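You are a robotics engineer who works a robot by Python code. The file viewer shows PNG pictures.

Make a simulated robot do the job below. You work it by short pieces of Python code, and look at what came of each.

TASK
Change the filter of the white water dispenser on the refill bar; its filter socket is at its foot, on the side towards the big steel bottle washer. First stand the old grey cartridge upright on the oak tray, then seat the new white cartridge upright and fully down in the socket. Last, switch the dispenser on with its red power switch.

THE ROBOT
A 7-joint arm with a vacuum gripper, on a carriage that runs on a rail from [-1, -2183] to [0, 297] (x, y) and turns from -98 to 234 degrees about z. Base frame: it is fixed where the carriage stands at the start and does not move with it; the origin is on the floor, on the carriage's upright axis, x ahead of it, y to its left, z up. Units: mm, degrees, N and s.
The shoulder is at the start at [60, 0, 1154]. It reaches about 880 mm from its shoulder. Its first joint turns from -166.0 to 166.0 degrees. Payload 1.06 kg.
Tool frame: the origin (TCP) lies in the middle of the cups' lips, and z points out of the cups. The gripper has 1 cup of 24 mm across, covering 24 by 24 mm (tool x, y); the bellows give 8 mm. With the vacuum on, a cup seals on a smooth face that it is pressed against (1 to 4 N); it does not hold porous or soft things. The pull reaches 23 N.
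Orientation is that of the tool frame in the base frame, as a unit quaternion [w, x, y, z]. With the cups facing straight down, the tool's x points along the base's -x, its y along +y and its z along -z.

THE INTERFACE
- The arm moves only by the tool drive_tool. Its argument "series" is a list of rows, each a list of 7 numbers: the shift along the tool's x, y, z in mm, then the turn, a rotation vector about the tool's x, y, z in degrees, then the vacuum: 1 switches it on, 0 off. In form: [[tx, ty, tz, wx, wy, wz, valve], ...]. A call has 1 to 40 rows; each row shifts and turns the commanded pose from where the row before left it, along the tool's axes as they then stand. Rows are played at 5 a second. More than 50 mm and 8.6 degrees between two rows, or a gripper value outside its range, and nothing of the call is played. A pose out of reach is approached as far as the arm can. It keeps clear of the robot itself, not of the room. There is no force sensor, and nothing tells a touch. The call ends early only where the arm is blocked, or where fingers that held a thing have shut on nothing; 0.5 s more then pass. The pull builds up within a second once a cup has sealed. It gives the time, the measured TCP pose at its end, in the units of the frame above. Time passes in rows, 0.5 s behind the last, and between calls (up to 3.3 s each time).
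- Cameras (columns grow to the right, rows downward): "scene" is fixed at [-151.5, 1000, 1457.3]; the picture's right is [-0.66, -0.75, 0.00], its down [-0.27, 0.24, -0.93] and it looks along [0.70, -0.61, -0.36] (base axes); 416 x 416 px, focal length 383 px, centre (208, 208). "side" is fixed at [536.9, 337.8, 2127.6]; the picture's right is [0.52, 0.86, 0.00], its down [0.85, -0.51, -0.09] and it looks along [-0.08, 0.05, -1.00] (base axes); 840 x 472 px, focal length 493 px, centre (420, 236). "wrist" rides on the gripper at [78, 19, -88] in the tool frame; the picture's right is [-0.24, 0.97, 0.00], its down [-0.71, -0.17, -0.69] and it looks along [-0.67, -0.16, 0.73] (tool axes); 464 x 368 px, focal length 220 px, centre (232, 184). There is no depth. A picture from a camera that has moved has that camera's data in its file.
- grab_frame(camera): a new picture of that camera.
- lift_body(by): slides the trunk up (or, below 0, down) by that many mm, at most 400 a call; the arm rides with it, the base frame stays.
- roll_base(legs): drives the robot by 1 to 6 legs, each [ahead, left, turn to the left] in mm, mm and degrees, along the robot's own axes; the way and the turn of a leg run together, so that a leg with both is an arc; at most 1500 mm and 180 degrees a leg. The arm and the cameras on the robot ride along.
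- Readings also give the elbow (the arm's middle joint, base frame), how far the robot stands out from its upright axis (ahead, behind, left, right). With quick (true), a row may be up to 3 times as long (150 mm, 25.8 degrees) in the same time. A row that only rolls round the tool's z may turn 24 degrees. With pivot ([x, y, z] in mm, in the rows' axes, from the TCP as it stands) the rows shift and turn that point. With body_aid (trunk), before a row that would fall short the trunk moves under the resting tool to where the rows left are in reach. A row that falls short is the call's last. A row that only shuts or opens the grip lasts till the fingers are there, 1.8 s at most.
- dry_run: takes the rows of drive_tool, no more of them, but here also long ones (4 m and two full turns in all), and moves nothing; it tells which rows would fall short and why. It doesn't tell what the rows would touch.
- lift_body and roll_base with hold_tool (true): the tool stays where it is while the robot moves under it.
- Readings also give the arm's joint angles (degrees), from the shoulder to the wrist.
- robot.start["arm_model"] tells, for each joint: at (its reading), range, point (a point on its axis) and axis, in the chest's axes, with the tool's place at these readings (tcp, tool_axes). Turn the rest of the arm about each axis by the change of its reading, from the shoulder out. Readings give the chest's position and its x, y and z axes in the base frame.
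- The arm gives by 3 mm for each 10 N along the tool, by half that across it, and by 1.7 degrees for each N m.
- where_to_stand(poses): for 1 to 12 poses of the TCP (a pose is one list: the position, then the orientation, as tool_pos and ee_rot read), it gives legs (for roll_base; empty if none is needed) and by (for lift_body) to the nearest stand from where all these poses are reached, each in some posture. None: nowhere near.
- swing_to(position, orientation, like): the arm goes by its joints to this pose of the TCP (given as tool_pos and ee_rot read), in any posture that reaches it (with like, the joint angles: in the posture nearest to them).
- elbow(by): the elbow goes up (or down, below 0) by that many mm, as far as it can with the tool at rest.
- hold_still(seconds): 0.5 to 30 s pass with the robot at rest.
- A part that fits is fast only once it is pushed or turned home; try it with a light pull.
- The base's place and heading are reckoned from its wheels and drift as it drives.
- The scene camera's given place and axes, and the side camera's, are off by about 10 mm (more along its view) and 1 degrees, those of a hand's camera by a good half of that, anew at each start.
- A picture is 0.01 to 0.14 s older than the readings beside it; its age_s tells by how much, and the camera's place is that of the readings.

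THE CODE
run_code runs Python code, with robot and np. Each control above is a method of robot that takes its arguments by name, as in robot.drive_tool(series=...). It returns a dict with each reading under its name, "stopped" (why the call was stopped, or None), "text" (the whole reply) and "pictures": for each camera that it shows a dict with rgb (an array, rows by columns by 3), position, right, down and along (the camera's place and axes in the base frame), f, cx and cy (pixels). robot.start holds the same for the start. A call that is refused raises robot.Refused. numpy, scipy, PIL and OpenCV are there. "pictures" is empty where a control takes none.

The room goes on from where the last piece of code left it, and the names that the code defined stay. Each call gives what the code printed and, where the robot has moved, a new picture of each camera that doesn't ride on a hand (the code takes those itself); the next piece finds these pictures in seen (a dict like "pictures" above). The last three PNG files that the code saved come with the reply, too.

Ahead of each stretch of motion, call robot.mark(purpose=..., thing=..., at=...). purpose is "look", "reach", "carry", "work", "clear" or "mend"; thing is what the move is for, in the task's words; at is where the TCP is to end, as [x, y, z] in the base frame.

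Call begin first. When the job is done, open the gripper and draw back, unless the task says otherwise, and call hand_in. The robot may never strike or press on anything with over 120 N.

Request:
begin()

```text
The code runs in /workdir/runs/start0.
time: 0.0
tool_pos: [349.2, -23.7, 1399.0]
ee_rot: [0.0, 0.001, 1.0, 0.0]
joint angles: [-18.7, -14.3, -17.5, 90.6, -4.4, 103.0, 0.8]
elbow: [16.1, -27.2, 1485.5]
trunk travel left (down, up): [-561.0, 29.0]
robot x, y, heading: [-0.4, -1.5, 0.1]
stands out: [390.0, 223.0, 507.0, 2393.0]
chest position: [0.3, 0.3, 1154.2]
chest axes: [[1.0, 0.0, 0.0], [0.0, 1.0, 0.0], [0.0, 0.0, 1.0]]
at 0 s; pictures: scene, side
```

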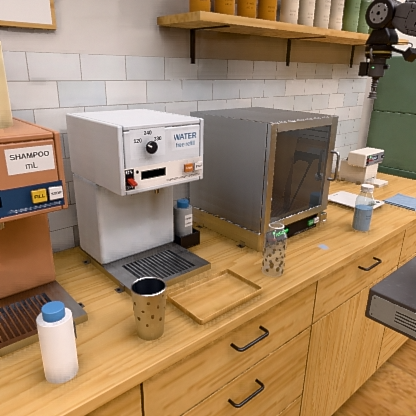

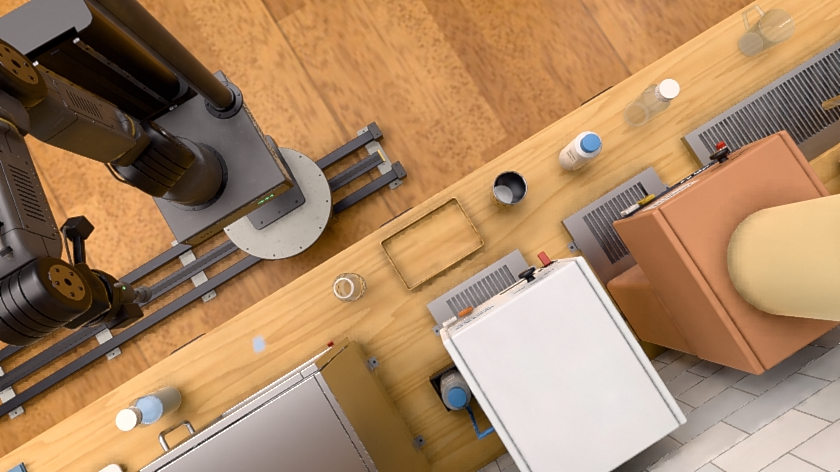

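```python
from PIL import Image
import json
print({k:v for k,v in robot.start.items() if k not in('pictures','text')})
P={}
for c in ['scene','side','wrist']:
    r=robot.grab_frame(camera=c)
    p=r['pictures'][c]; P[c]=p
    print(c,{k:v for k,v in p.items() if k!='rgb'})
def crop(p,box,s,name):
    im=Image.fromarray(p['rgb'] if isinstance(p,dict) else p).crop(box)
    im=im.resize((im.width*s,im.height*s),Image.BICUBIC); im.save(name)
crop(P['scene'],(0,0,416,416),3,'a.png')
crop(P['side'],(0,0,840,472),2,'b.png')
crop(P['wrist'],(0,0,464,368),2,'c.png')
```

```text
{'stopped': None, 'time': 0.0, 'tool_pos': [349.2, -23.7, 1399.0], 'ee_rot': [0.0, 0.001, 1.0, 0.0], 'joint angles': [-18.7, -14.3, -17.5, 90.6, -4.4, 103.0, 0.8], 'elbow': [16.1, -27.2, 1485.5], 'trunk travel left (down, up)': [-561.0, 29.0], 'robot x, y, heading': [-0.4, -1.5, 0.1], 'stands out': [390.0, 223.0, 507.0, 2393.0], 'chest position': [0.3, 0.3, 1154.2], 'chest axes': [[1.0, 0.0, 0.0], [0.0, 1.0, 0.0], [0.0, 0.0, 1.0]], 'arm_model': {'at': [-18.74, -14.33, -17.47, 90.61, -4.38, 103.05, 0.78], 'range': [[-164.0, 164.0], [-84.0, 118.0], [-147.0, 147.0], [2.0, 147.0], [-164.0, 164.0], [-115.0, 115.0], [-172.0, 172.0]], 'point': [[60.0, 0.0, -163.7], [60.0, 0.0, 0.0], [36.7, -7.9, 96.3], [18.3, -25.9, 329.8], [118.4, -27.3, 390.8], [348.6, -24.1, 444.2], [348.6, -24.1, 374.2]], 'axis': [[0.0, 0.0, -1.0], [-0.3213, 0.947, 0.0], [-0.2344, -0.0795, 0.9689], [-0.031, 0.9968, 0.0743], [0.9741, 0.0135, 0.2257], [-0.0138, 0.9999, -0.0001], [0.0, -0.0001, -1.0]], 'slides': [False, False, False, False, False, False, False], 'tcp': [348.6, -24.2, 246.2], 'tool_axes': [[-1.0, -0.0001, 0.0], [-0.0001, 1.0, -0.0001], [0.0, -0.0001, -1.0]]}}
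scene {'position': array([-151.5, 1000. , 1457.3]), 'right': array([-0.6586, -0.7525,  0.    ]), 'down': array([-0.2697,  0.236 , -0.9336]), 'along': array([ 0.7025, -0.6149, -0.3584]), 'f': 383.4, 'cx': 208.0, 'cy': 208.0, 'age_s': 0.082}
side {'position': array([ 536.9,  337.8, 2127.6]), 'right': array([0.5157, 0.8567, 0.    ]), 'down': array([ 0.8534, -0.5137, -0.0879]), 'along': array([-0.0753,  0.0453, -0.9961]), 'f': 493.1, 'cx': 420.0, 'cy': 236.0, 'age_s': 0.131}
wrist {'position': array([ 270.8,   -5. , 1488.5]), 'right': array([ 2.344e-01,  9.722e-01, -7.000e-04]), 'down': array([ 0.7077, -0.1702,  0.6857]), 'along': array([ 0.6665, -0.1612, -0.7279]), 'f': 219.5, 'cx': 232.0, 'cy': 184.0, 'age_s': 0.044}
at 0 s; pictures: a.png, b.png, c.png
```

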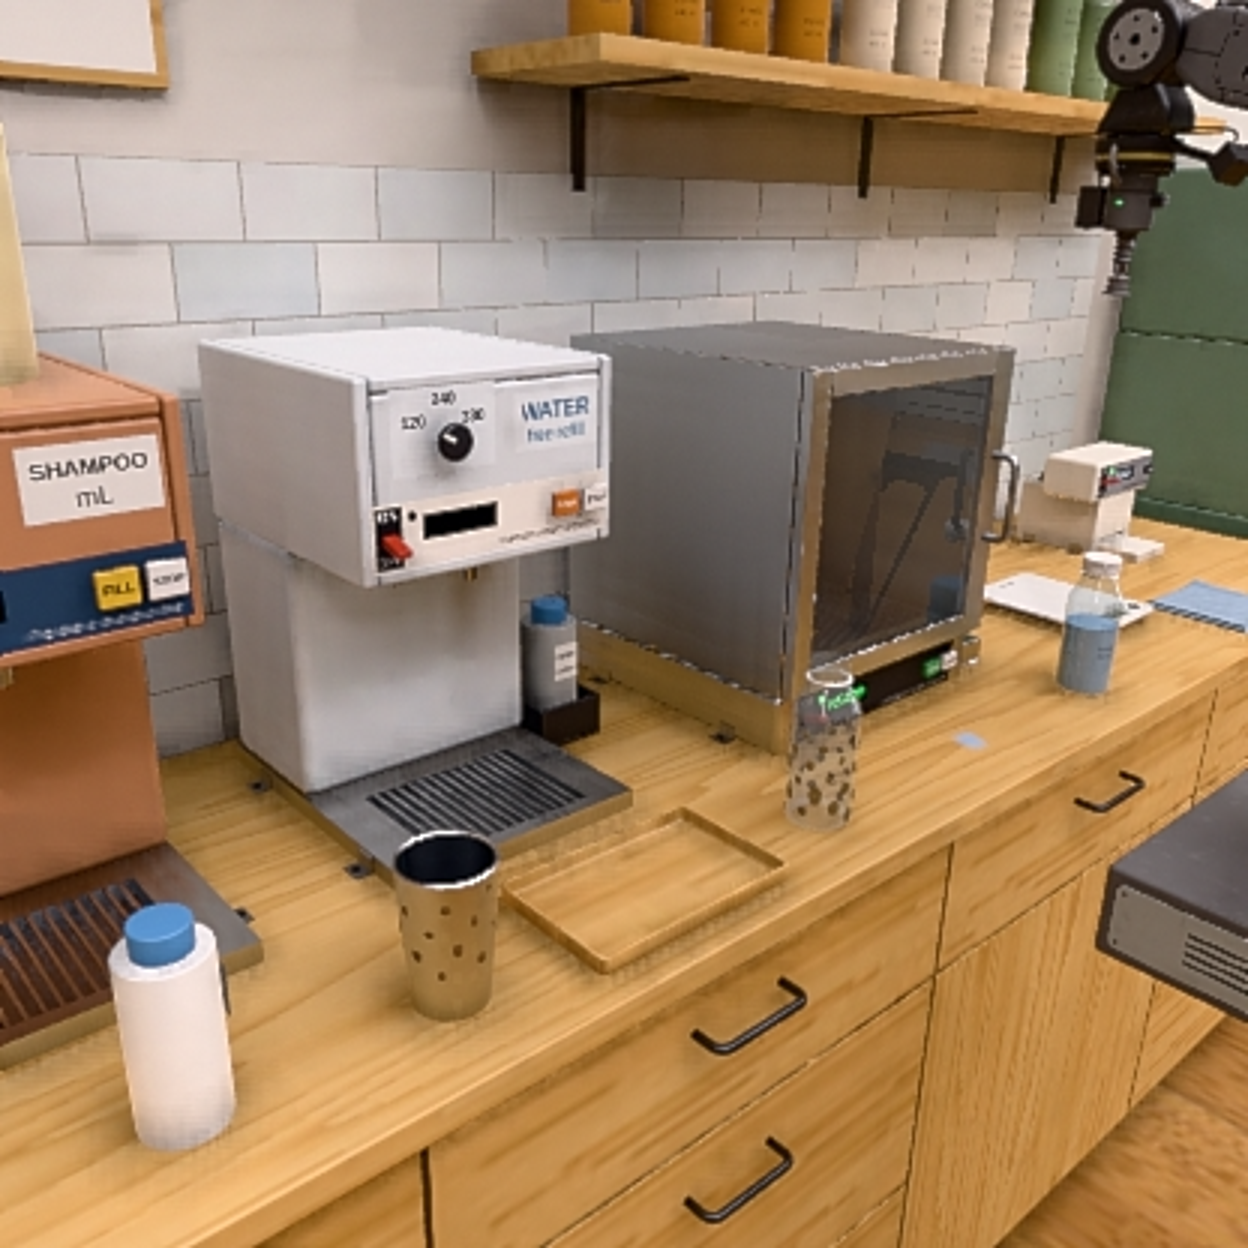

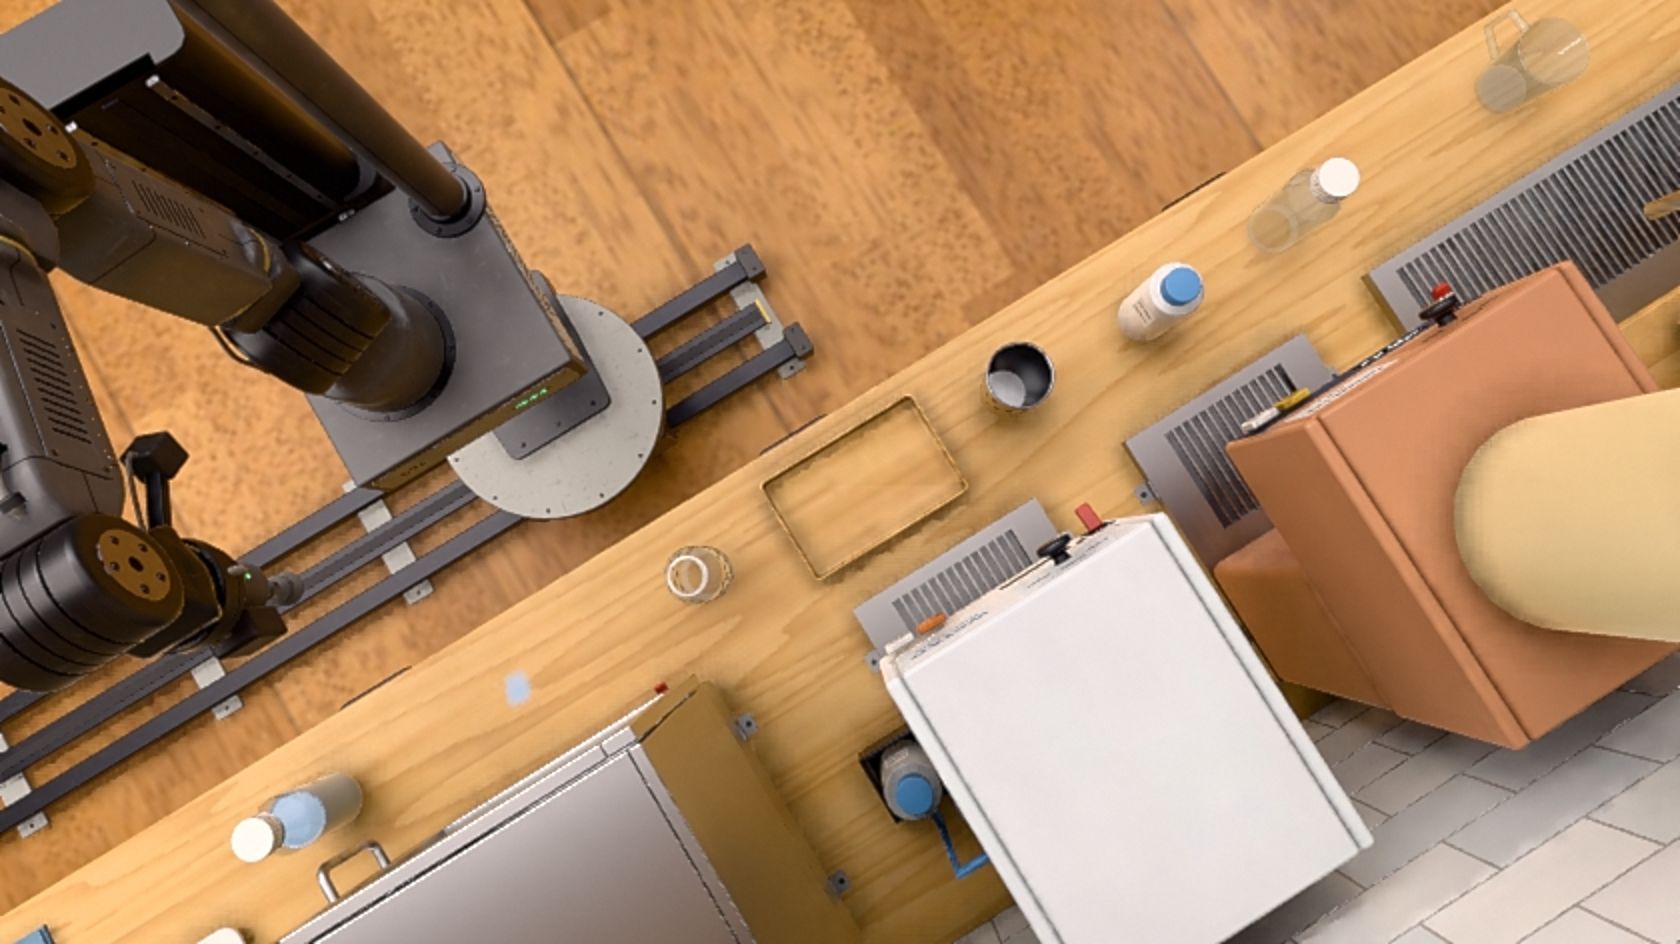

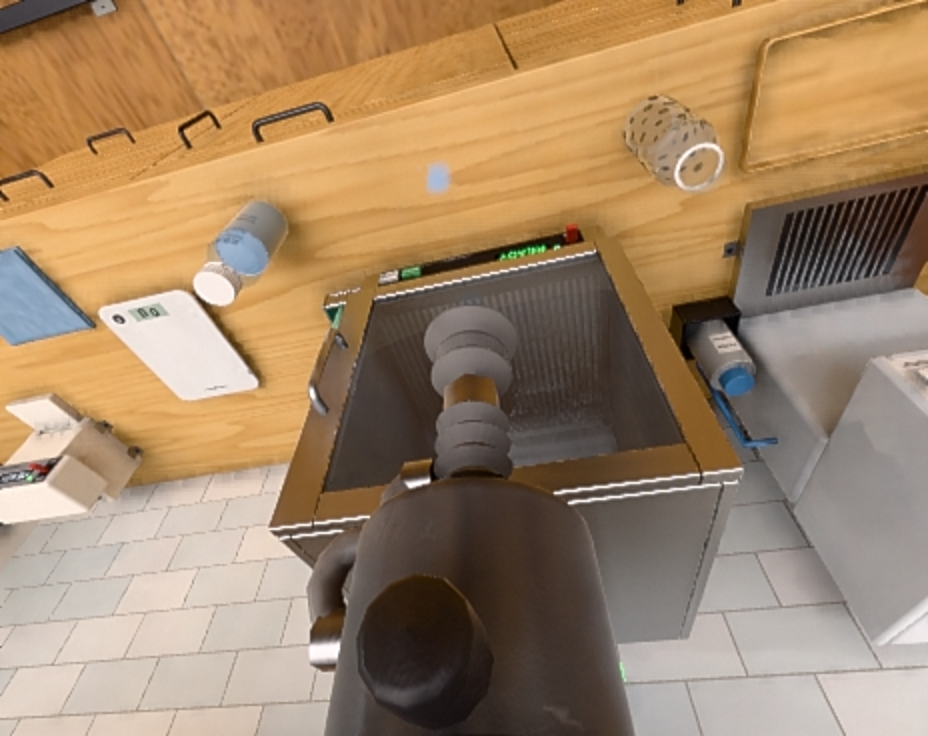

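```python
import cv2
from scipy.spatial.transform import Rotation as R
def ray(p,u,v):
    d=np.array(p['along'])+np.array(p['right'])*(u-p['cx'])/p['f']+np.array(p['down'])*(v-p['cy'])/p['f']
    return np.array(p['position'],float),d/np.linalg.norm(d)
def proj(p,X):
    d=np.array(X,float)-p['position']; z=d@p['along']
    return np.array([p['cx']+p['f']*(d@p['right'])/z,p['cy']+p['f']*(d@p['down'])/z]).T
def tri(obs):
    A=np.zeros((3,3));b=np.zeros(3)
    for p,u,v in obs:
        o,d=ray(p,u,v);M=np.eye(3)-np.outer(d,d);A+=M;b+=M@o
    X=np.linalg.solve(A,b)
    return X,[np.round(proj(p,X)-[u,v],1) for p,u,v in obs]
def onz(p,u,v,z):
    o,d=ray(p,u,v);return o+d*(z-o[2])/d[2]
def avg(c,n=8):
    ps=[robot.grab_frame(camera=c)['pictures'][c] for _ in range(n)]
    p=dict(ps[-1]);p['rgb']=np.mean([q['rgb'] for q in ps],0).round().astype(np.uint8);return p
from PIL import ImageDraw
def zoom(p,box,s,name=None,step=10,pts=None):
    im=Image.fromarray(p['rgb']).crop(box)
    im=im.resize((im.width*s,im.height*s),Image.BICUBIC)
    d=ImageDraw.Draw(im)
    for x in range((box[0]//step+1)*step,box[2],step):
        d.line([((x-box[0])*s,0),((x-box[0])*s,8)],fill=(255,0,0)); d.text(((x-box[0])*s+2,8),str(x),fill=(255,0,0))
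    for y in range((box[1]//step+1)*step,box[3],step):
        d.line([(0,(y-box[1])*s),(8,(y-box[1])*s)],fill=(255,0,0)); d.text((10,(y-box[1])*s-4),str(y),fill=(255,0,0))
    if pts is not None:
        for (u,v) in pts:
            x=(u-box[0])*s;y=(v-box[1])*s
            d.ellipse([x-1.2,y-1.2,x+1.2,y+1.2],fill=(0,255,0))
    if name: im.save(name)
    return im
P0={c:avg(c,4) for c in P}
zoom(P0['scene'],(110,150,220,260),10,'a.png')
zoom(P0['side'],(410,340,510,450),10,'b.png')
zoom(P0['wrist'],(320,130,410,240),10,'c.png')
```

```text
at 0 s; pictures: a.png, b.png, c.png
```

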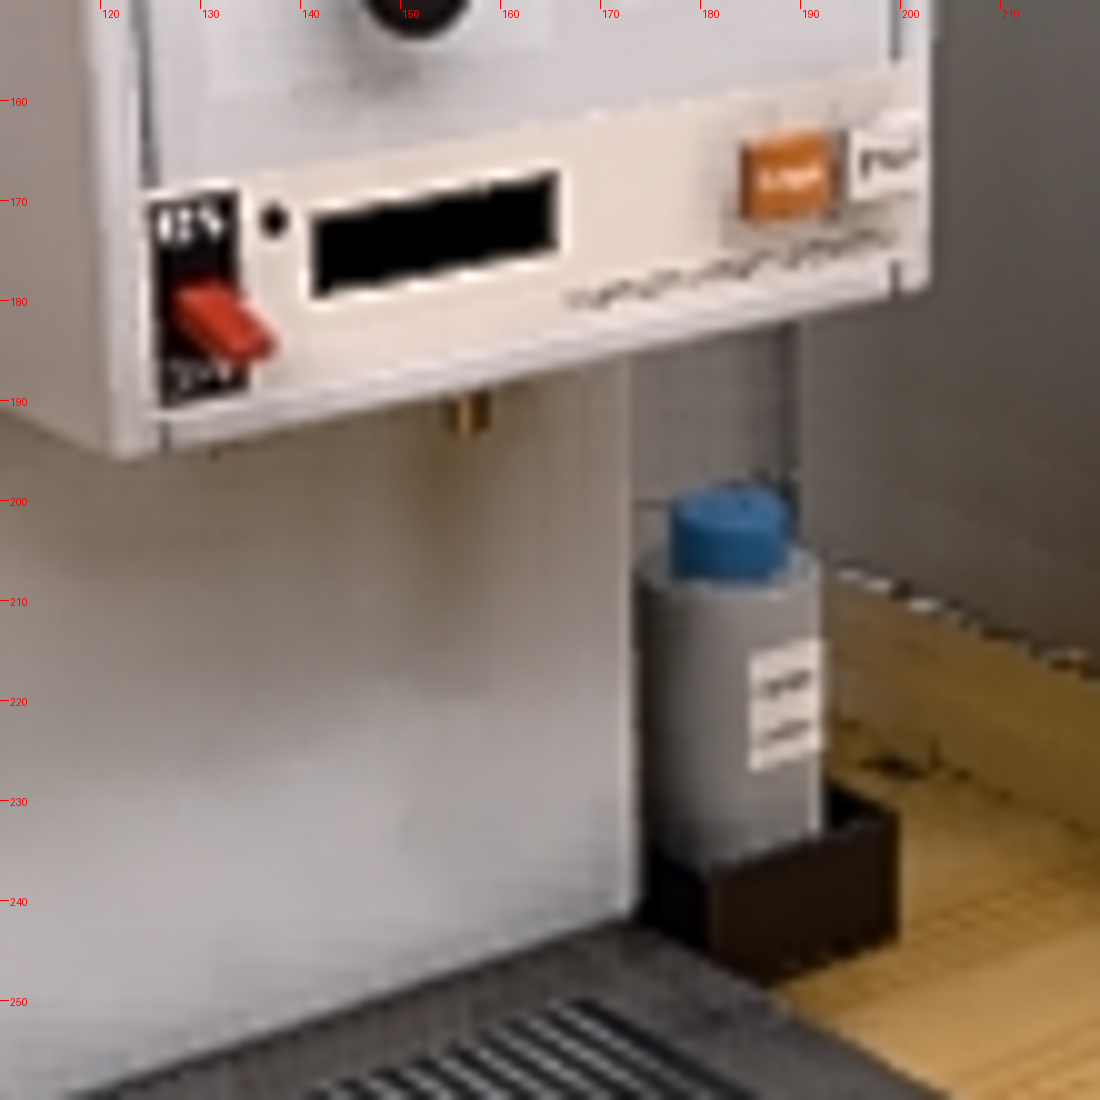

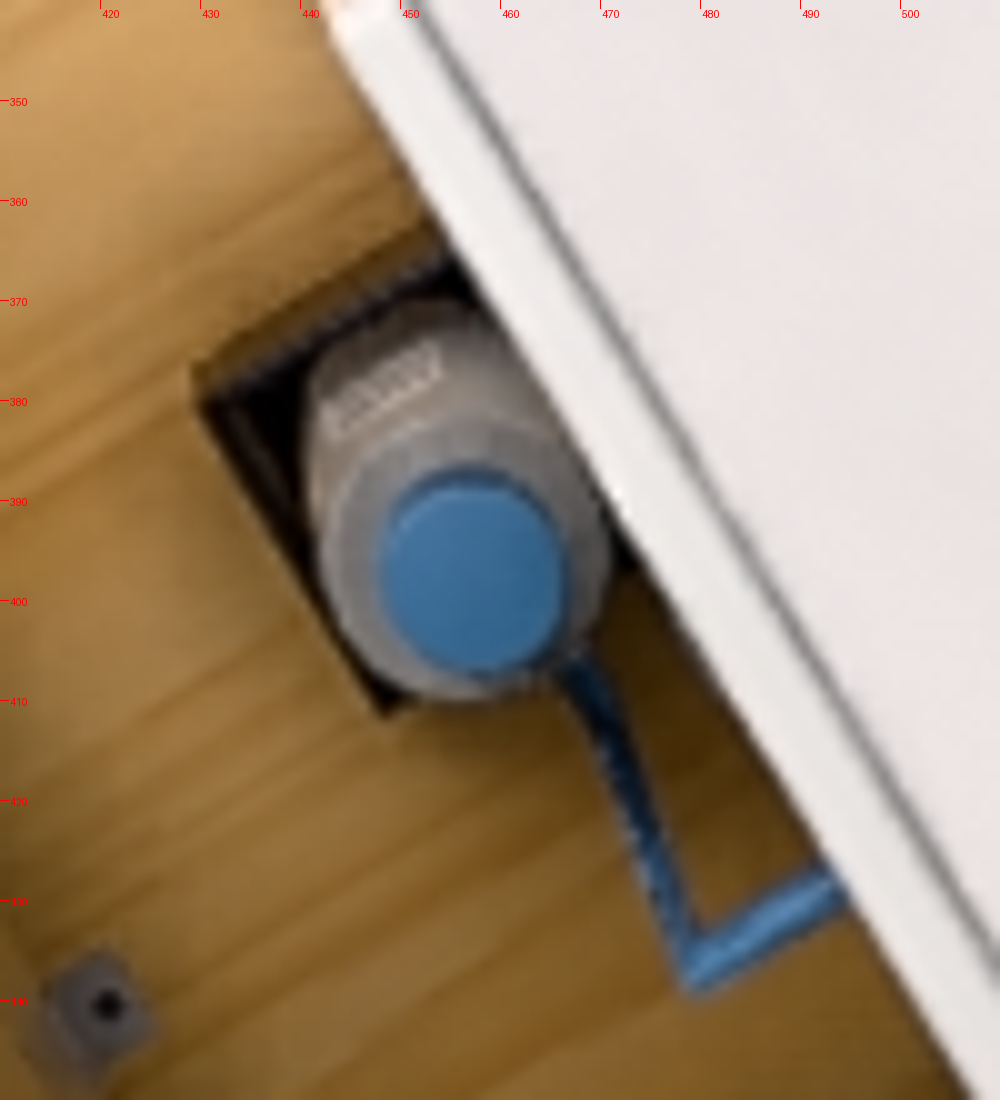

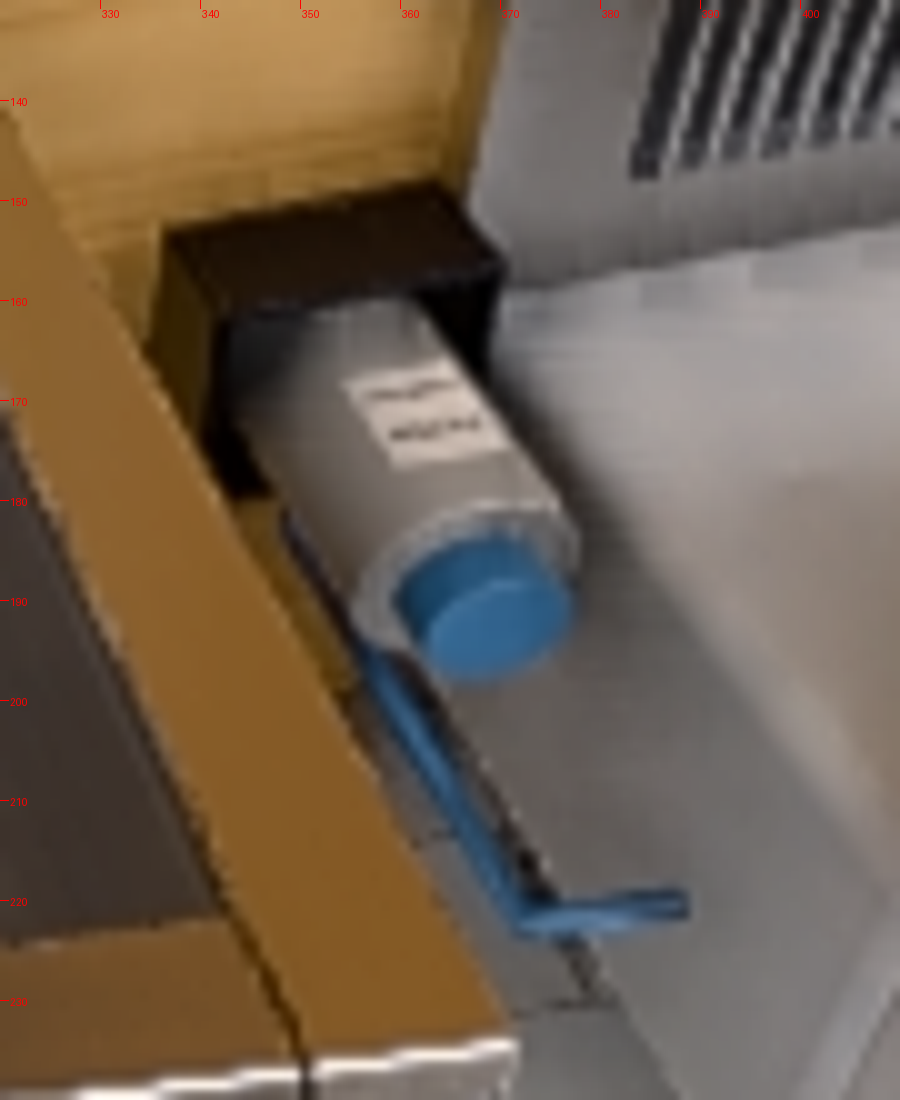

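```python
zoom(P0['scene'],(20,210,300,400),5,'a.png')
zoom(P0['side'],(320,110,620,360),5,'b.png')
zoom(P0['wrist'],(200,0,464,200),5,'c.png')
```

```text
at 0 s; pictures: a.png, b.png, c.png
```

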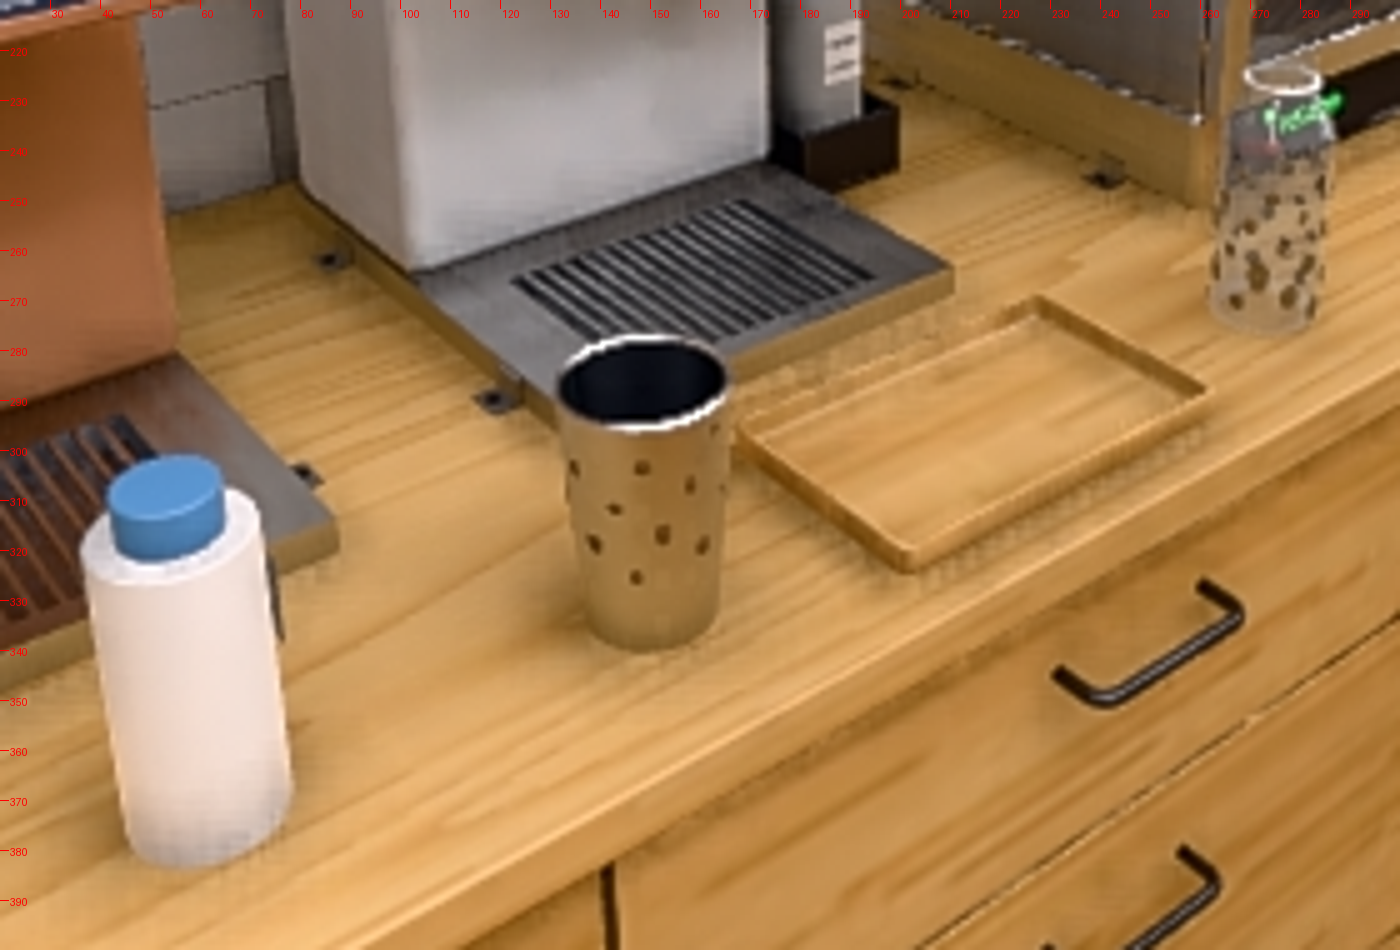

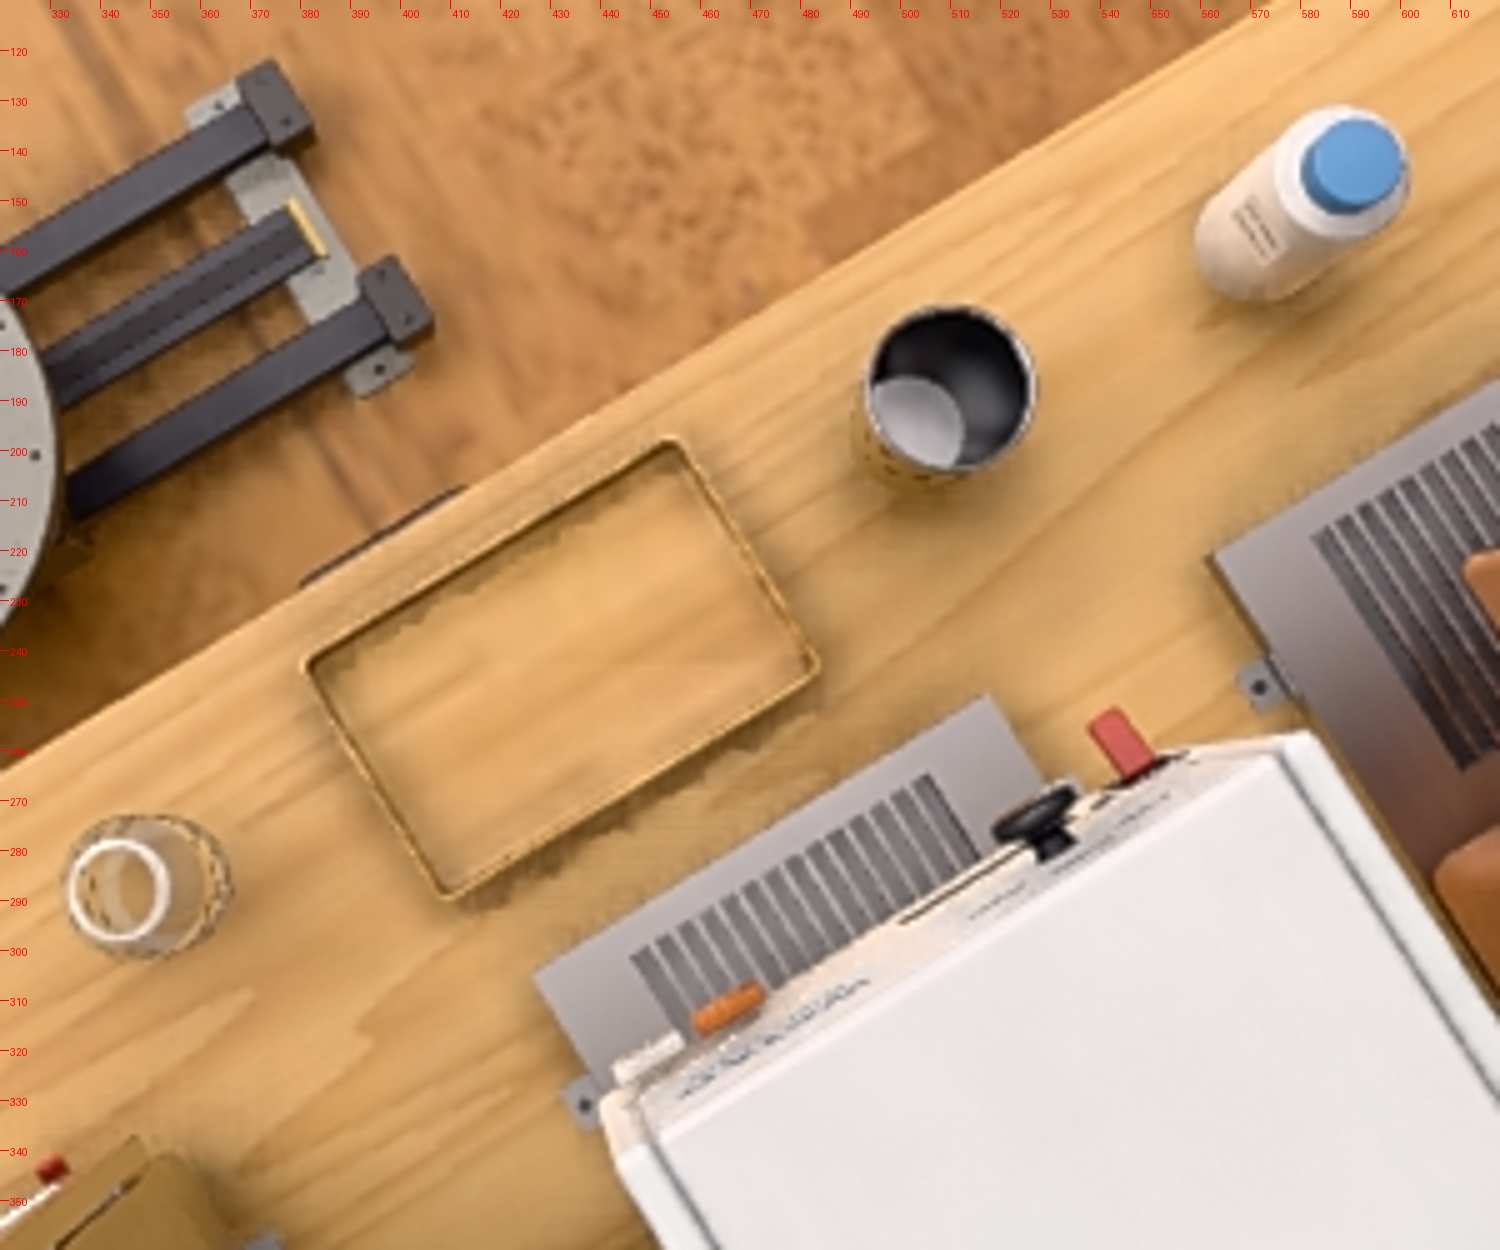

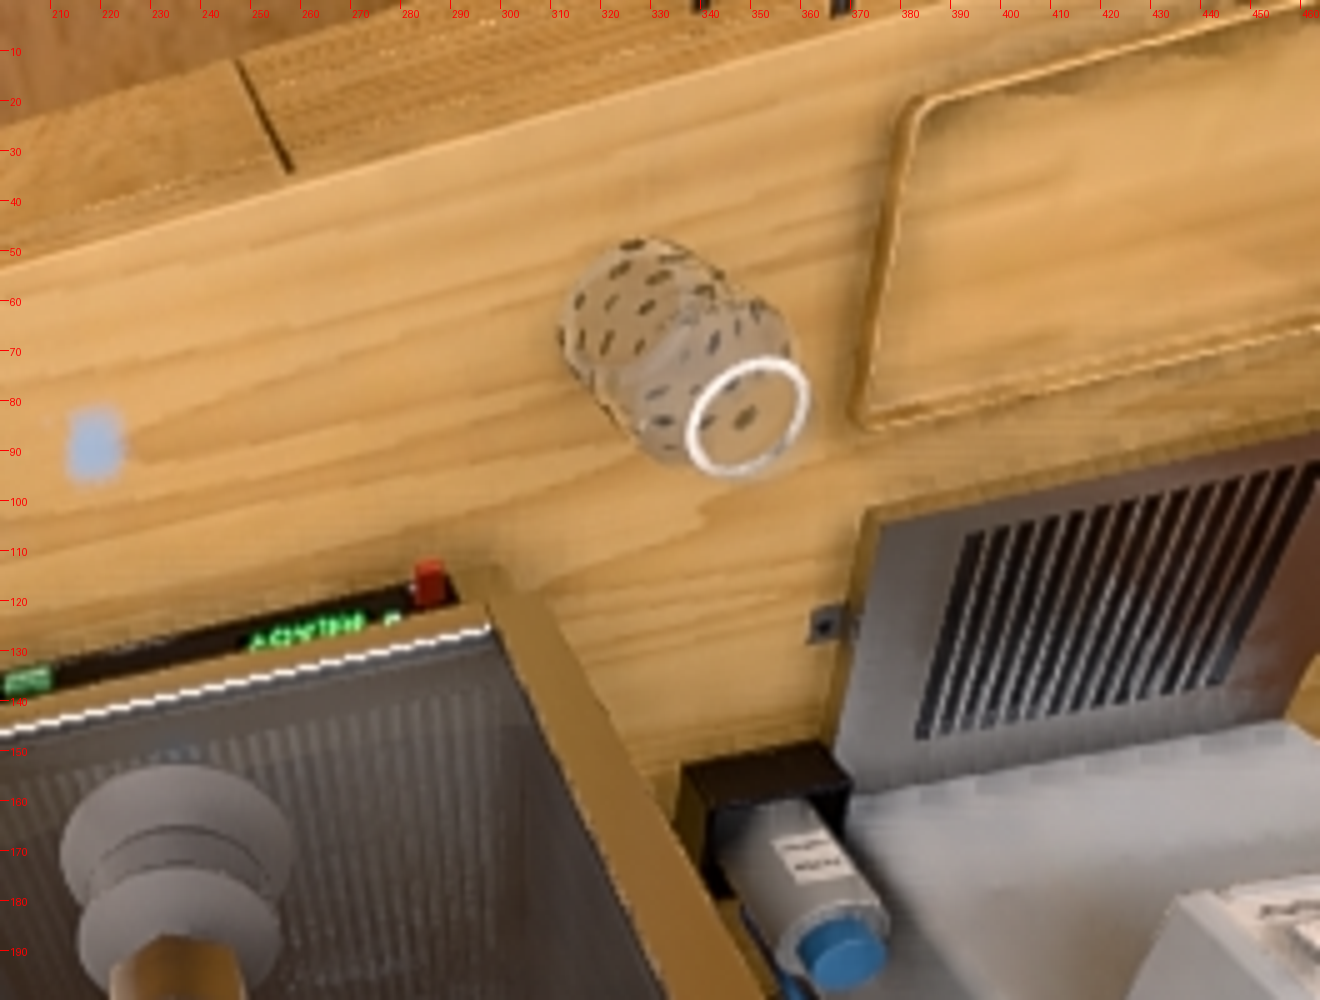

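```python
zoom(P0['scene'],(50,90,350,270),5,'a.png')
zoom(P0['scene'],(340,0,416,110),10,'b.png')
zoom(P0['side'],(0,190,180,360),7,'c.png')
```

```text
at 0 s; pictures: a.png, b.png, c.png
```

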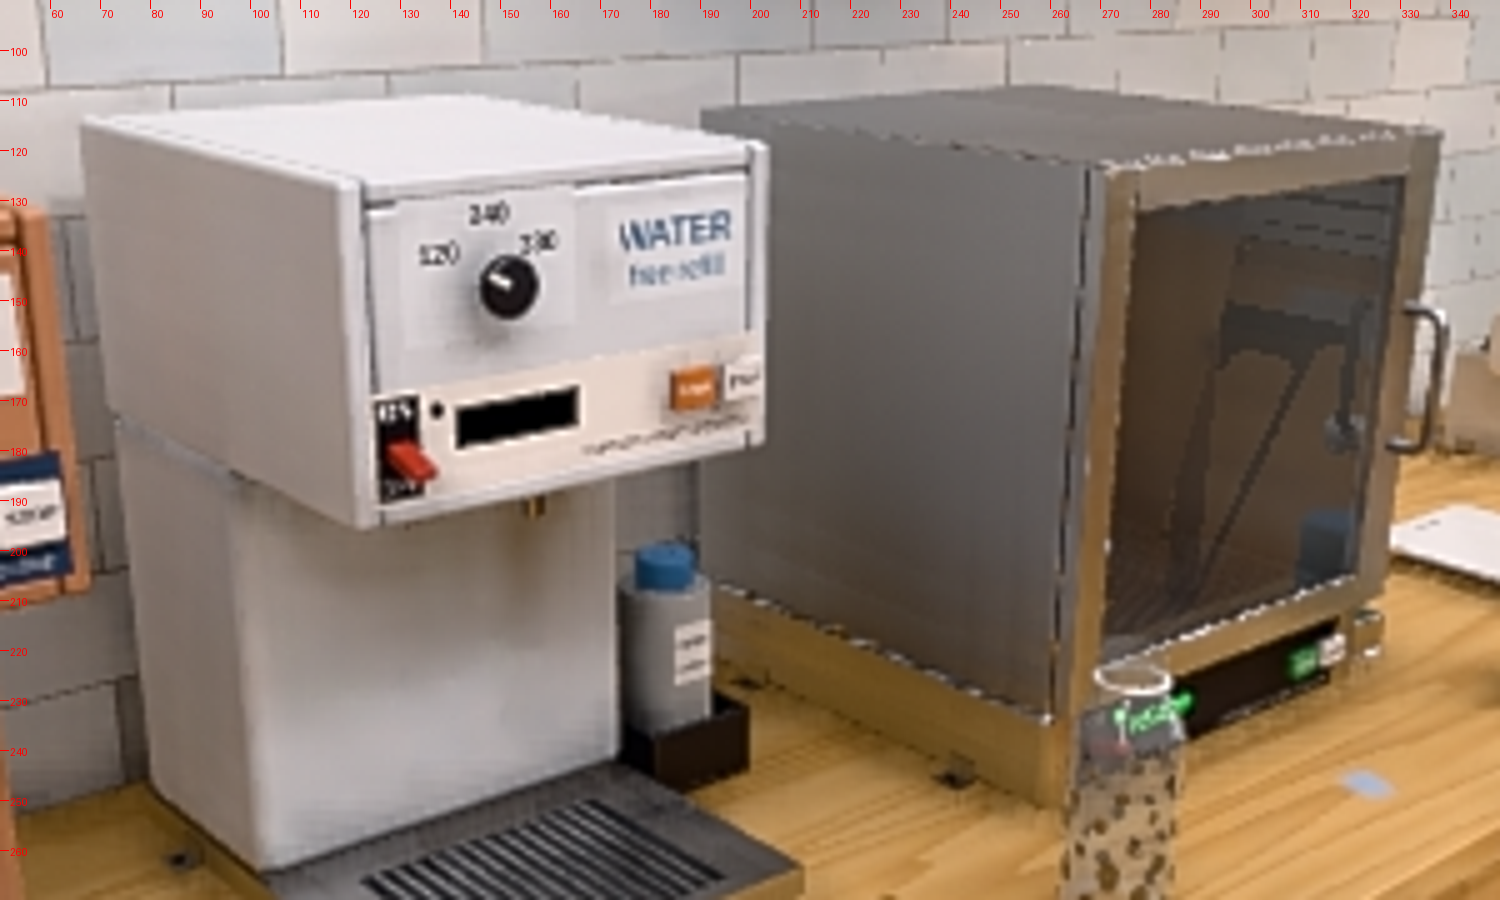

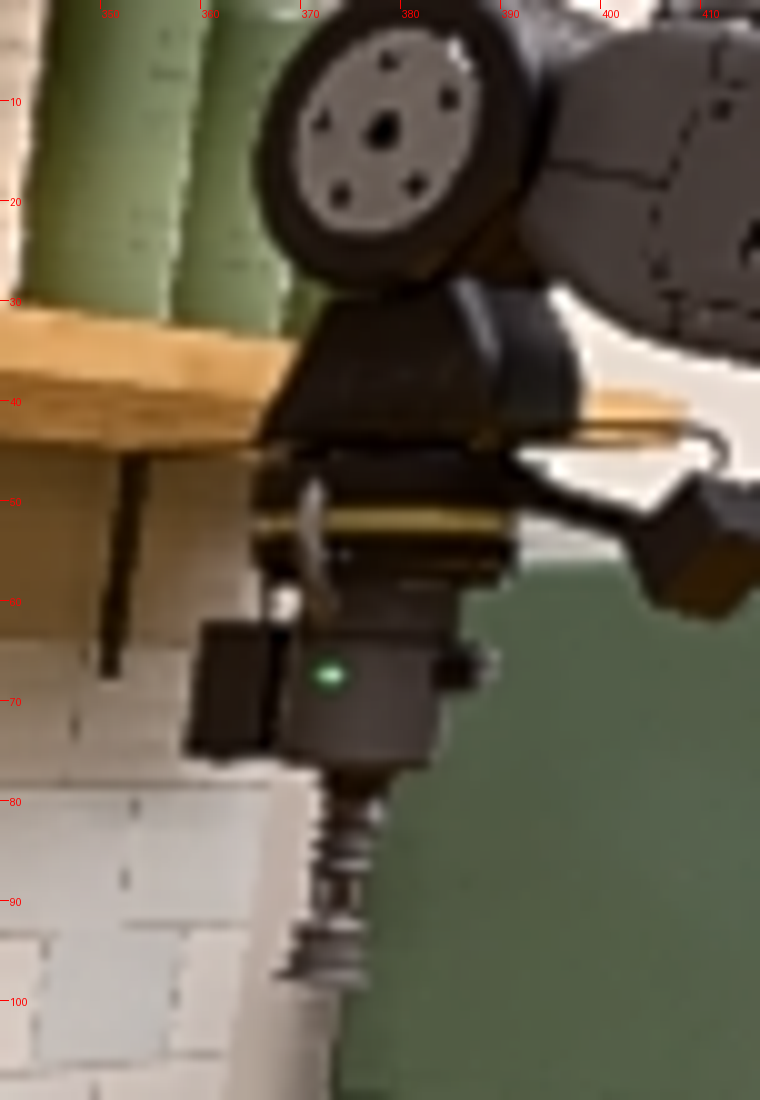

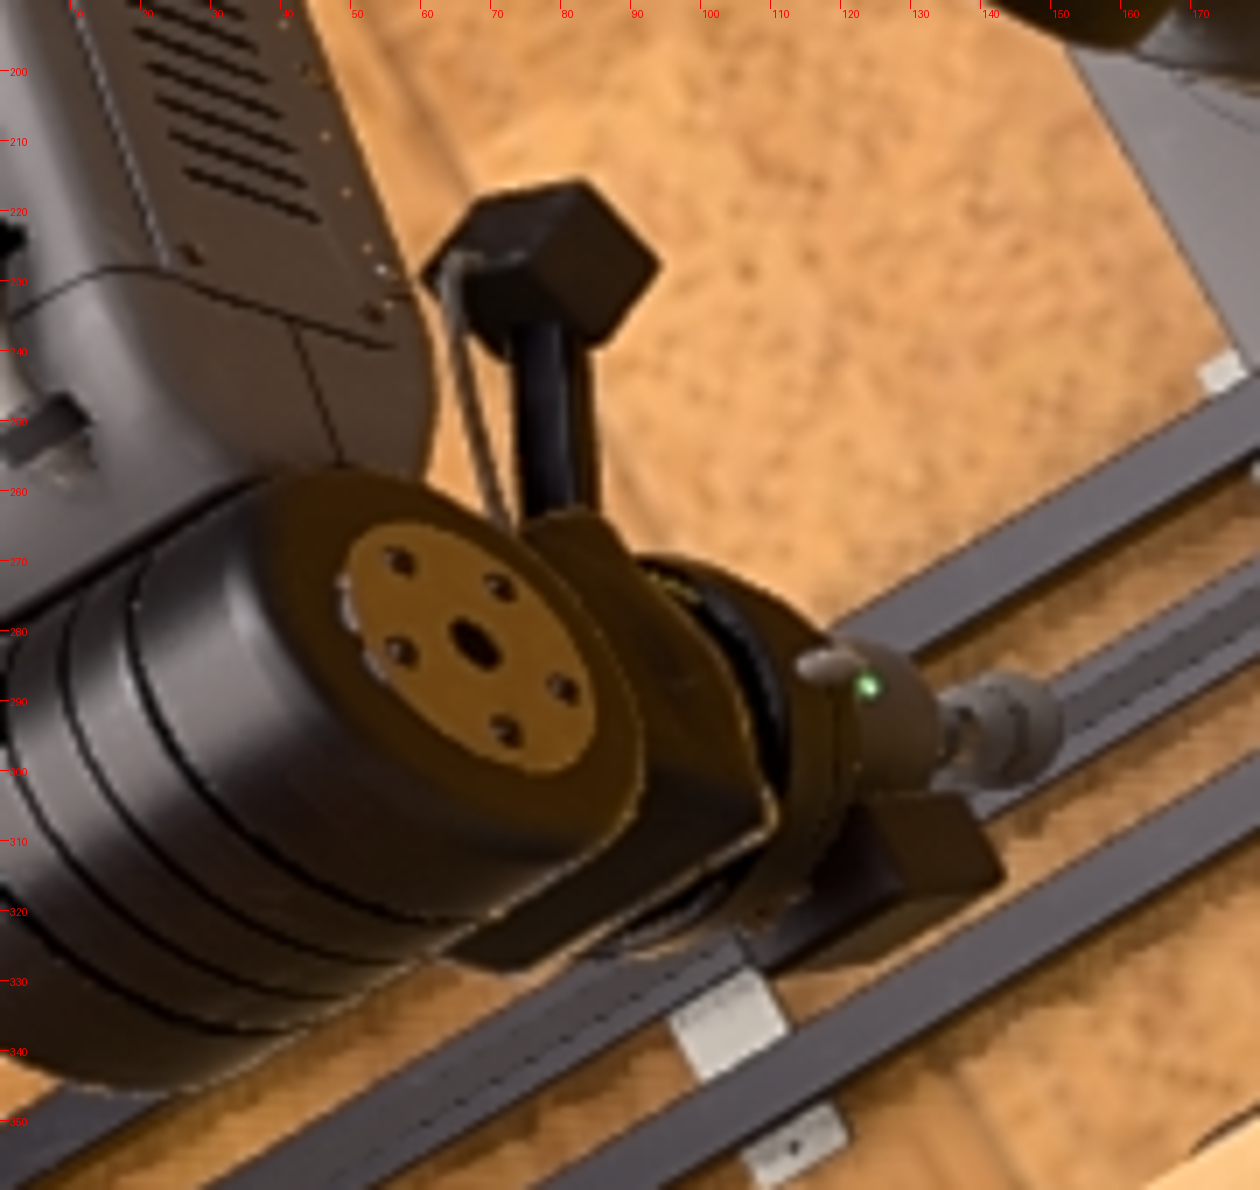

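```python
from scipy.optimize import least_squares
def q2R(q): return R.from_quat([q[1],q[2],q[3],q[0]])
def R2q(r):
    q=r.as_quat(); return [float(q[3]),float(q[0]),float(q[1]),float(q[2])]
views={'sc':('scene',P0['scene']),'si':('side',P0['side']),'w0':('wrist',P0['wrist'])}
obs={
'oldcap':{'sc':(183.0,200.7),'si':(457.3,398.0),'w0':(369.4,193.0)},
'newcap':{'sc':(52.8,307.0),'si':(591.6,142.3)},
'glass':{'sc':(276.6,225.6),'si':(343.6,287.8),'w0':(349.5,83.3)},
'cup':{'sc':(148.4,286.3),'si':(510.2,187.5)},
'trA':{'sc':(227.5,269.3),'si':(409,290.0),'w0':(373,86)},
'trB':{'sc':(262,287.5),'si':(380.3,242.8),'w0':(383.5,20.5)},
'trC':{'sc':(201.5,321.5),'si':(454.5,197.3)},
'trD':{'sc':(167,295.5),'si':(484,243)},
'drip':{'sc':(210.8,263),'si':(426.6,304.8),'w0':(375,104.3)},
'patch':{'sc':(323,246.6),'si':(258.7,344.3),'w0':(219,89)},
'bolt1':{'si':(437,331),'w0':(365,125)},
'bolt2':{'sc':(241,245),'si':(374,362)},
'bolt3':{'sc':(199.5,226.3),'si':(420.8,440.5)},
'bolt4':{'sc':(80.5,304.3),'si':(571.8,247.3)},
'dFL':{'sc':(119.5,126),'si':(582,256.5)},
'dFR':{'sc':(203.5,118.5),'si':(443.5,343)},
'dBL':{'sc':(66,113.5),'si':(686.5,422)},
'sw':{'sc':(135.3,184.5),'si':(540.5,253.5)},
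'led':{'sc':(373,67.4),'si':(124,287.8)},
'wj':{'sc':(378.2,13.1),'si':(67.8,281.8)},
'tcp0':{'sc':(372.3,97.5),'si':(143.8,294.3)},
'soFR':{'sc':(199.7,231),'si':(429.5,380.5),'w0':(341.5,161.5)},
'soFL':{'sc':(181,237.3),'w0':(370,156)},
'soFRb':{'sc':(199.8,244),'si':(429,376.8),'w0':(336.3,153)},
'grA':{'sc':(195,265),'si':(446,301.5),'w0':(393.3,106.5)},
'washFL':{'sc':(272,123.5),'si':(316,365),'w0':(371.3,234.5)},
'knob':{'sc':(152,147.3),'si':(526.5,272)},
'pipe':{'si':(479.5,437.8),'w0':(372,222)},
}
known={'tcp0':(np.array([349.2,-23.7,1399.0]),1.5)}
def adj(p,e):
    q=dict(p);M=np.array([p['right'],p['down'],p['along']]).T
    U,_,Vt=np.linalg.svd(M);M=U@Vt
    q['position']=np.array(p['position'])+M@e[:3]
    M2=M@R.from_rotvec(np.radians(e[3:6])).as_matrix()
    q['right'],q['down'],q['along']=M2.T
    return q
def BA(verbose=True):
    names=list(obs)
    X0=np.array([tri([(views[v][1],*uv) for v,uv in obs[n].items()])[0] if len(obs[n])>1 else known[n][0] for n in names])
    cams=['scene','side','wrist']
    sig=np.array([[8,8,14,.8,.8,.8],[8,8,14,.8,.8,.8],[4,4,6,.5,.5,.5]])
    def res(x):
        E=x[:18].reshape(3,6);X=x[18:].reshape(-1,3);r=list((E/sig).ravel())
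        V={v:adj(p,E[cams.index(c)]) for v,(c,p) in views.items()}
        for n,Xi in zip(names,X):
            for v,uv in obs[n].items(): r+=list((proj(V[v],Xi)-uv)/0.6)
            if n in known: r+=list((Xi-known[n][0])/known[n][1])
        D=dict(zip(names,X))
        for grp in (['trA','trB','trC','trD'],['bolt1','bolt2','bolt3','bolt4'],['dFL','dFR','dBL']):
            z=np.array([D[g][2] for g in grp]); r+=list((z-z.mean())/1.0)
        return np.array(r)
    s=least_squares(res,np.r_[np.zeros(18),X0.ravel()],loss='soft_l1',f_scale=2)
    E=dict(zip(cams,s.x[:18].reshape(3,6)));X=dict(zip(names,s.x[18:].reshape(-1,3)))
    V={v:adj(p,E[c]) for v,(c,p) in views.items()}
    if verbose:
        for c in cams: print(c,E[c].round(2))
        for n in names: print(n,X[n].round(1),{v:tuple((proj(V[v],X[n])-uv).round(1).tolist()) for v,uv in obs[n].items()})
    return E,X,V
E,X,V=BA()
print(proj(V['w0'],[349.2,-23.7,1399.0]),proj(P0['wrist'],[349.2,-23.7,1399.0]))
```

```text
scene [  1.82  -3.21 -13.86   0.98   0.31  -0.82]
side [-2.75  1.41  3.37 -0.38  0.08  0.31]
wrist [-2.18  3.52  2.37  0.33  0.09  0.22]
oldcap [ 798.9  268.7 1050. ] {'sc': (-0.2, -0.1), 'si': (-0.1, 0.1), 'w0': (0.1, -0.2)}
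newcap [ 481.9  818.6 1043.1] {'sc': (0.1, 0.0), 'si': (0.1, -0.0)}
glass [ 472.   180.5 1043.1] {'sc': (-0.0, -0.2), 'si': (0.2, 0.1), 'w0': (-0.1, -0.2)}
cup [ 472.   616.5 1012.7] {'sc': (0.1, 0.0), 'si': (0.1, 0.0)}
trA [552.  295.7 907.5] {'sc': (-0.5, -0.2), 'si': (0.2, -0.0), 'w0': (-0.6, -0.6)}
trB [415.  294.6 907.3] {'sc': (0.3, 0.7), 'si': (-0.2, -0.2), 'w0': (0.2, 0.6)}
trC [413.3 512.1 906.3] {'sc': (-0.0, -0.8), 'si': (0.1, -0.5)}
trD [549.9 513.7 907.3] {'sc': (0.1, 0.2), 'si': (0.1, 0.1)}
drip [605.6 312.  910.1] {'sc': (0.1, 0.3), 'si': (-0.3, 0.6), 'w0': (0.6, -0.1)}
patch [473.  -90.  892.3] {'sc': (0.2, 0.0), 'si': (0.1, -0.0), 'w0': (0.0, 0.1)}
bolt1 [673.4 301.5 896.7] {'si': (-0.0, 0.0), 'w0': (0.0, 0.0)}
bolt2 [656.6 130.3 896.8] {'sc': (-0.5, 0.2), 'si': (-0.3, -0.0)}
bolt3 [875.5 131.4 896.6] {'sc': (-0.2, -0.2), 'si': (-0.1, -0.1)}
bolt4 [672.5 696.1 896.8] {'sc': (-0.2, -0.0), 'si': (-0.2, 0.0)}
dFL [ 644.1  571.7 1337.7] {'sc': (-0.9, -0.1), 'si': (-0.6, 0.0)}
dFR [ 645.6  312.7 1337.3] {'sc': (0.2, -0.2), 'si': (0.1, 0.0)}
dBL [ 945.1  571.8 1337.5] {'sc': (0.4, 0.2), 'si': (0.2, -0.0)}
sw [ 618.3  550.8 1199.7] {'sc': (0.1, 0.0), 'si': (0.1, 0.0)}
led [ 348.    -3.6 1474.3] {'sc': (0.3, -0.1), 'si': (0.1, 0.1)}
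wj [ 347.3   13.  1598. ] {'sc': (0.4, -0.2), 'si': (0.1, 0.1)}
tcp0 [ 349.   -23.2 1398.7] {'sc': (-0.4, 0.1), 'si': (-0.3, -0.0)}
soFR [757.6 227.6 942.2] {'sc': (0.3, 0.1), 'si': (0.1, 0.2), 'w0': (0.2, -0.2)}
soFL [756.8 309.6 942.5] {'sc': (0.0, 0.0), 'w0': (0.0, 0.0)}
soFRb [758.2 227.3 894.1] {'sc': (0.0, -0.3), 'si': (0.2, 0.1), 'w0': (-0.1, -0.4)}
grA [622.7 358.6 912.9] {'sc': (0.4, 0.1), 'si': (0.3, -0.1), 'w0': (0.0, 0.2)}
washFL [ 570.4  118.2 1315.8] {'sc': (-1.0, 0.3), 'si': (-0.4, -0.4), 'w0': (-0.1, 0.3)}
knob [ 625.3  494.4 1282.1] {'sc': (0.3, 0.1), 'si': (0.2, 0.0)}
pipe [ 878.2  269.  1095.1] {'si': (0.1, -0.1), 'w0': (-0.2, 0.2)}
[236.15607086 173.65818392] [232.47297781 179.07147539]
at 0 s; pictures: none, as the robot has not moved
```

```python
def ori(phi=0,rho=-115,pitch=0):
    # tool z horizontal at azimuth phi, pitched up by pitch, rolled rho about its z
    base=R.from_matrix(np.array([[0,0,-1],[0,1,0],[1,0,0]]).T)
    return R.from_euler('z',phi,degrees=True)*R.from_euler('y',-pitch,degrees=True)*base*R.from_euler('z',rho,degrees=True)
print(ori().as_matrix().round(2))
print('top',robot.where_to_stand(poses=[[799,269,1050,0,0,1,0]])['text'])
ps=[[768,269,990]+R2q(ori()),[768,269,1060]+R2q(ori()),[455,404,990]+R2q(ori(10)),[453,808,985]+R2q(ori(20)),[625,551,1190]+R2q(ori(0))]
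print('side',robot.where_to_stand(poses=ps)['text'])
# label corners and sizes
for n,a,b in [('lab TL',(185.0,215.2),(371.3,175.0)),('lab TR',(192.2,213.8),(359.5,177.0)),('lab BL',(185.0,227.0),(365,165.8)),('lab BR',(192.3,224.8),(354.3,168))]:
    print(n,tri([(V['sc'],*a),(V['w0'],*b)]))
print('col corner',onz(V['sc'],173.5,242,911),onz(V['sc'],103,264.5,911))
def ony(p,u,v,y):
    o,d=ray(p,u,v);return o+d*(y-o[1])/d[1]
def onx(p,u,v,x):
    o,d=ray(p,u,v);return o+d*(x-o[0])/d[0]
print('head bottom',onx(V['sc'],203,179,645),onx(V['sc'],122,196,645),'nozzle',ony(V['sc'],157,193.5,442))
print('socket back',onz(V['si'],448.5,412,942))
print('body',onz(V['si'],442,396,1032),onz(V['si'],471.3,396,1032),'cap',onz(V['si'],447.8,398,1050),onz(V['si'],466.7,398,1050))
print('new label',onz(V['si'],571.5,156,982))
print('counter edge',onz(V['si'],320,264,894),onz(V['si'],575,110,894))
print('platform',tri([(V['sc'],370,290),(V['si'],287,181)]))
```

```text
[[ 0.    0.    1.  ]
 [-0.91 -0.42  0.  ]
 [ 0.42 -0.91  0.  ]]
top legs: None
by: None
side legs: [[0.2, 294.8, 0.0]]
by: 0.0
lab TL (array([ 767.47089938,  284.6561329 , 1011.57328336]), [array([-0.1, -0.1]), array([-0.1, -0.2])])
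lab TR (array([ 768.93220604,  253.63233144, 1009.23567626]), [array([-0.2, -0.3]), array([-0.2, -0.4])])
lab BL (array([767.09807756, 285.18124999, 969.77834156]), [array([-0.1, -0.1]), array([-0.1, -0.1])])
lab BR (array([767.25323162, 254.41535728, 970.11484769]), [array([-0.2, -0.2]), array([-0.2, -0.3])])
col corner [797.92782611 310.48685981 911.        ] [803.73244008 566.19289175 911.        ]
head bottom [ 645.          313.39374877 1166.35035494] [ 645.          574.07782332 1168.47510798] nozzle [ 690.33201673  442.         1136.96353063]
socket back [841.76266919 228.018763   942.        ]
body [ 782.4345789   241.85139682 1032.        ] [ 815.46386602  296.01368144 1032.        ] cap [ 788.35338154  251.74687675 1050.        ] [ 809.3012224   286.09742231 1050.        ]
new label [481.70293185 787.39036874 982.        ]
counter edge [381.46672247 138.8983059  894.        ] [381.58046126 894.69665023 894.        ]
platform (array([179.27505337, 182.64817162, 970.01012275]), [array([-0.8,  0.1]), array([-0.7, -0.4])])
at 0 s; pictures: scene, side
```

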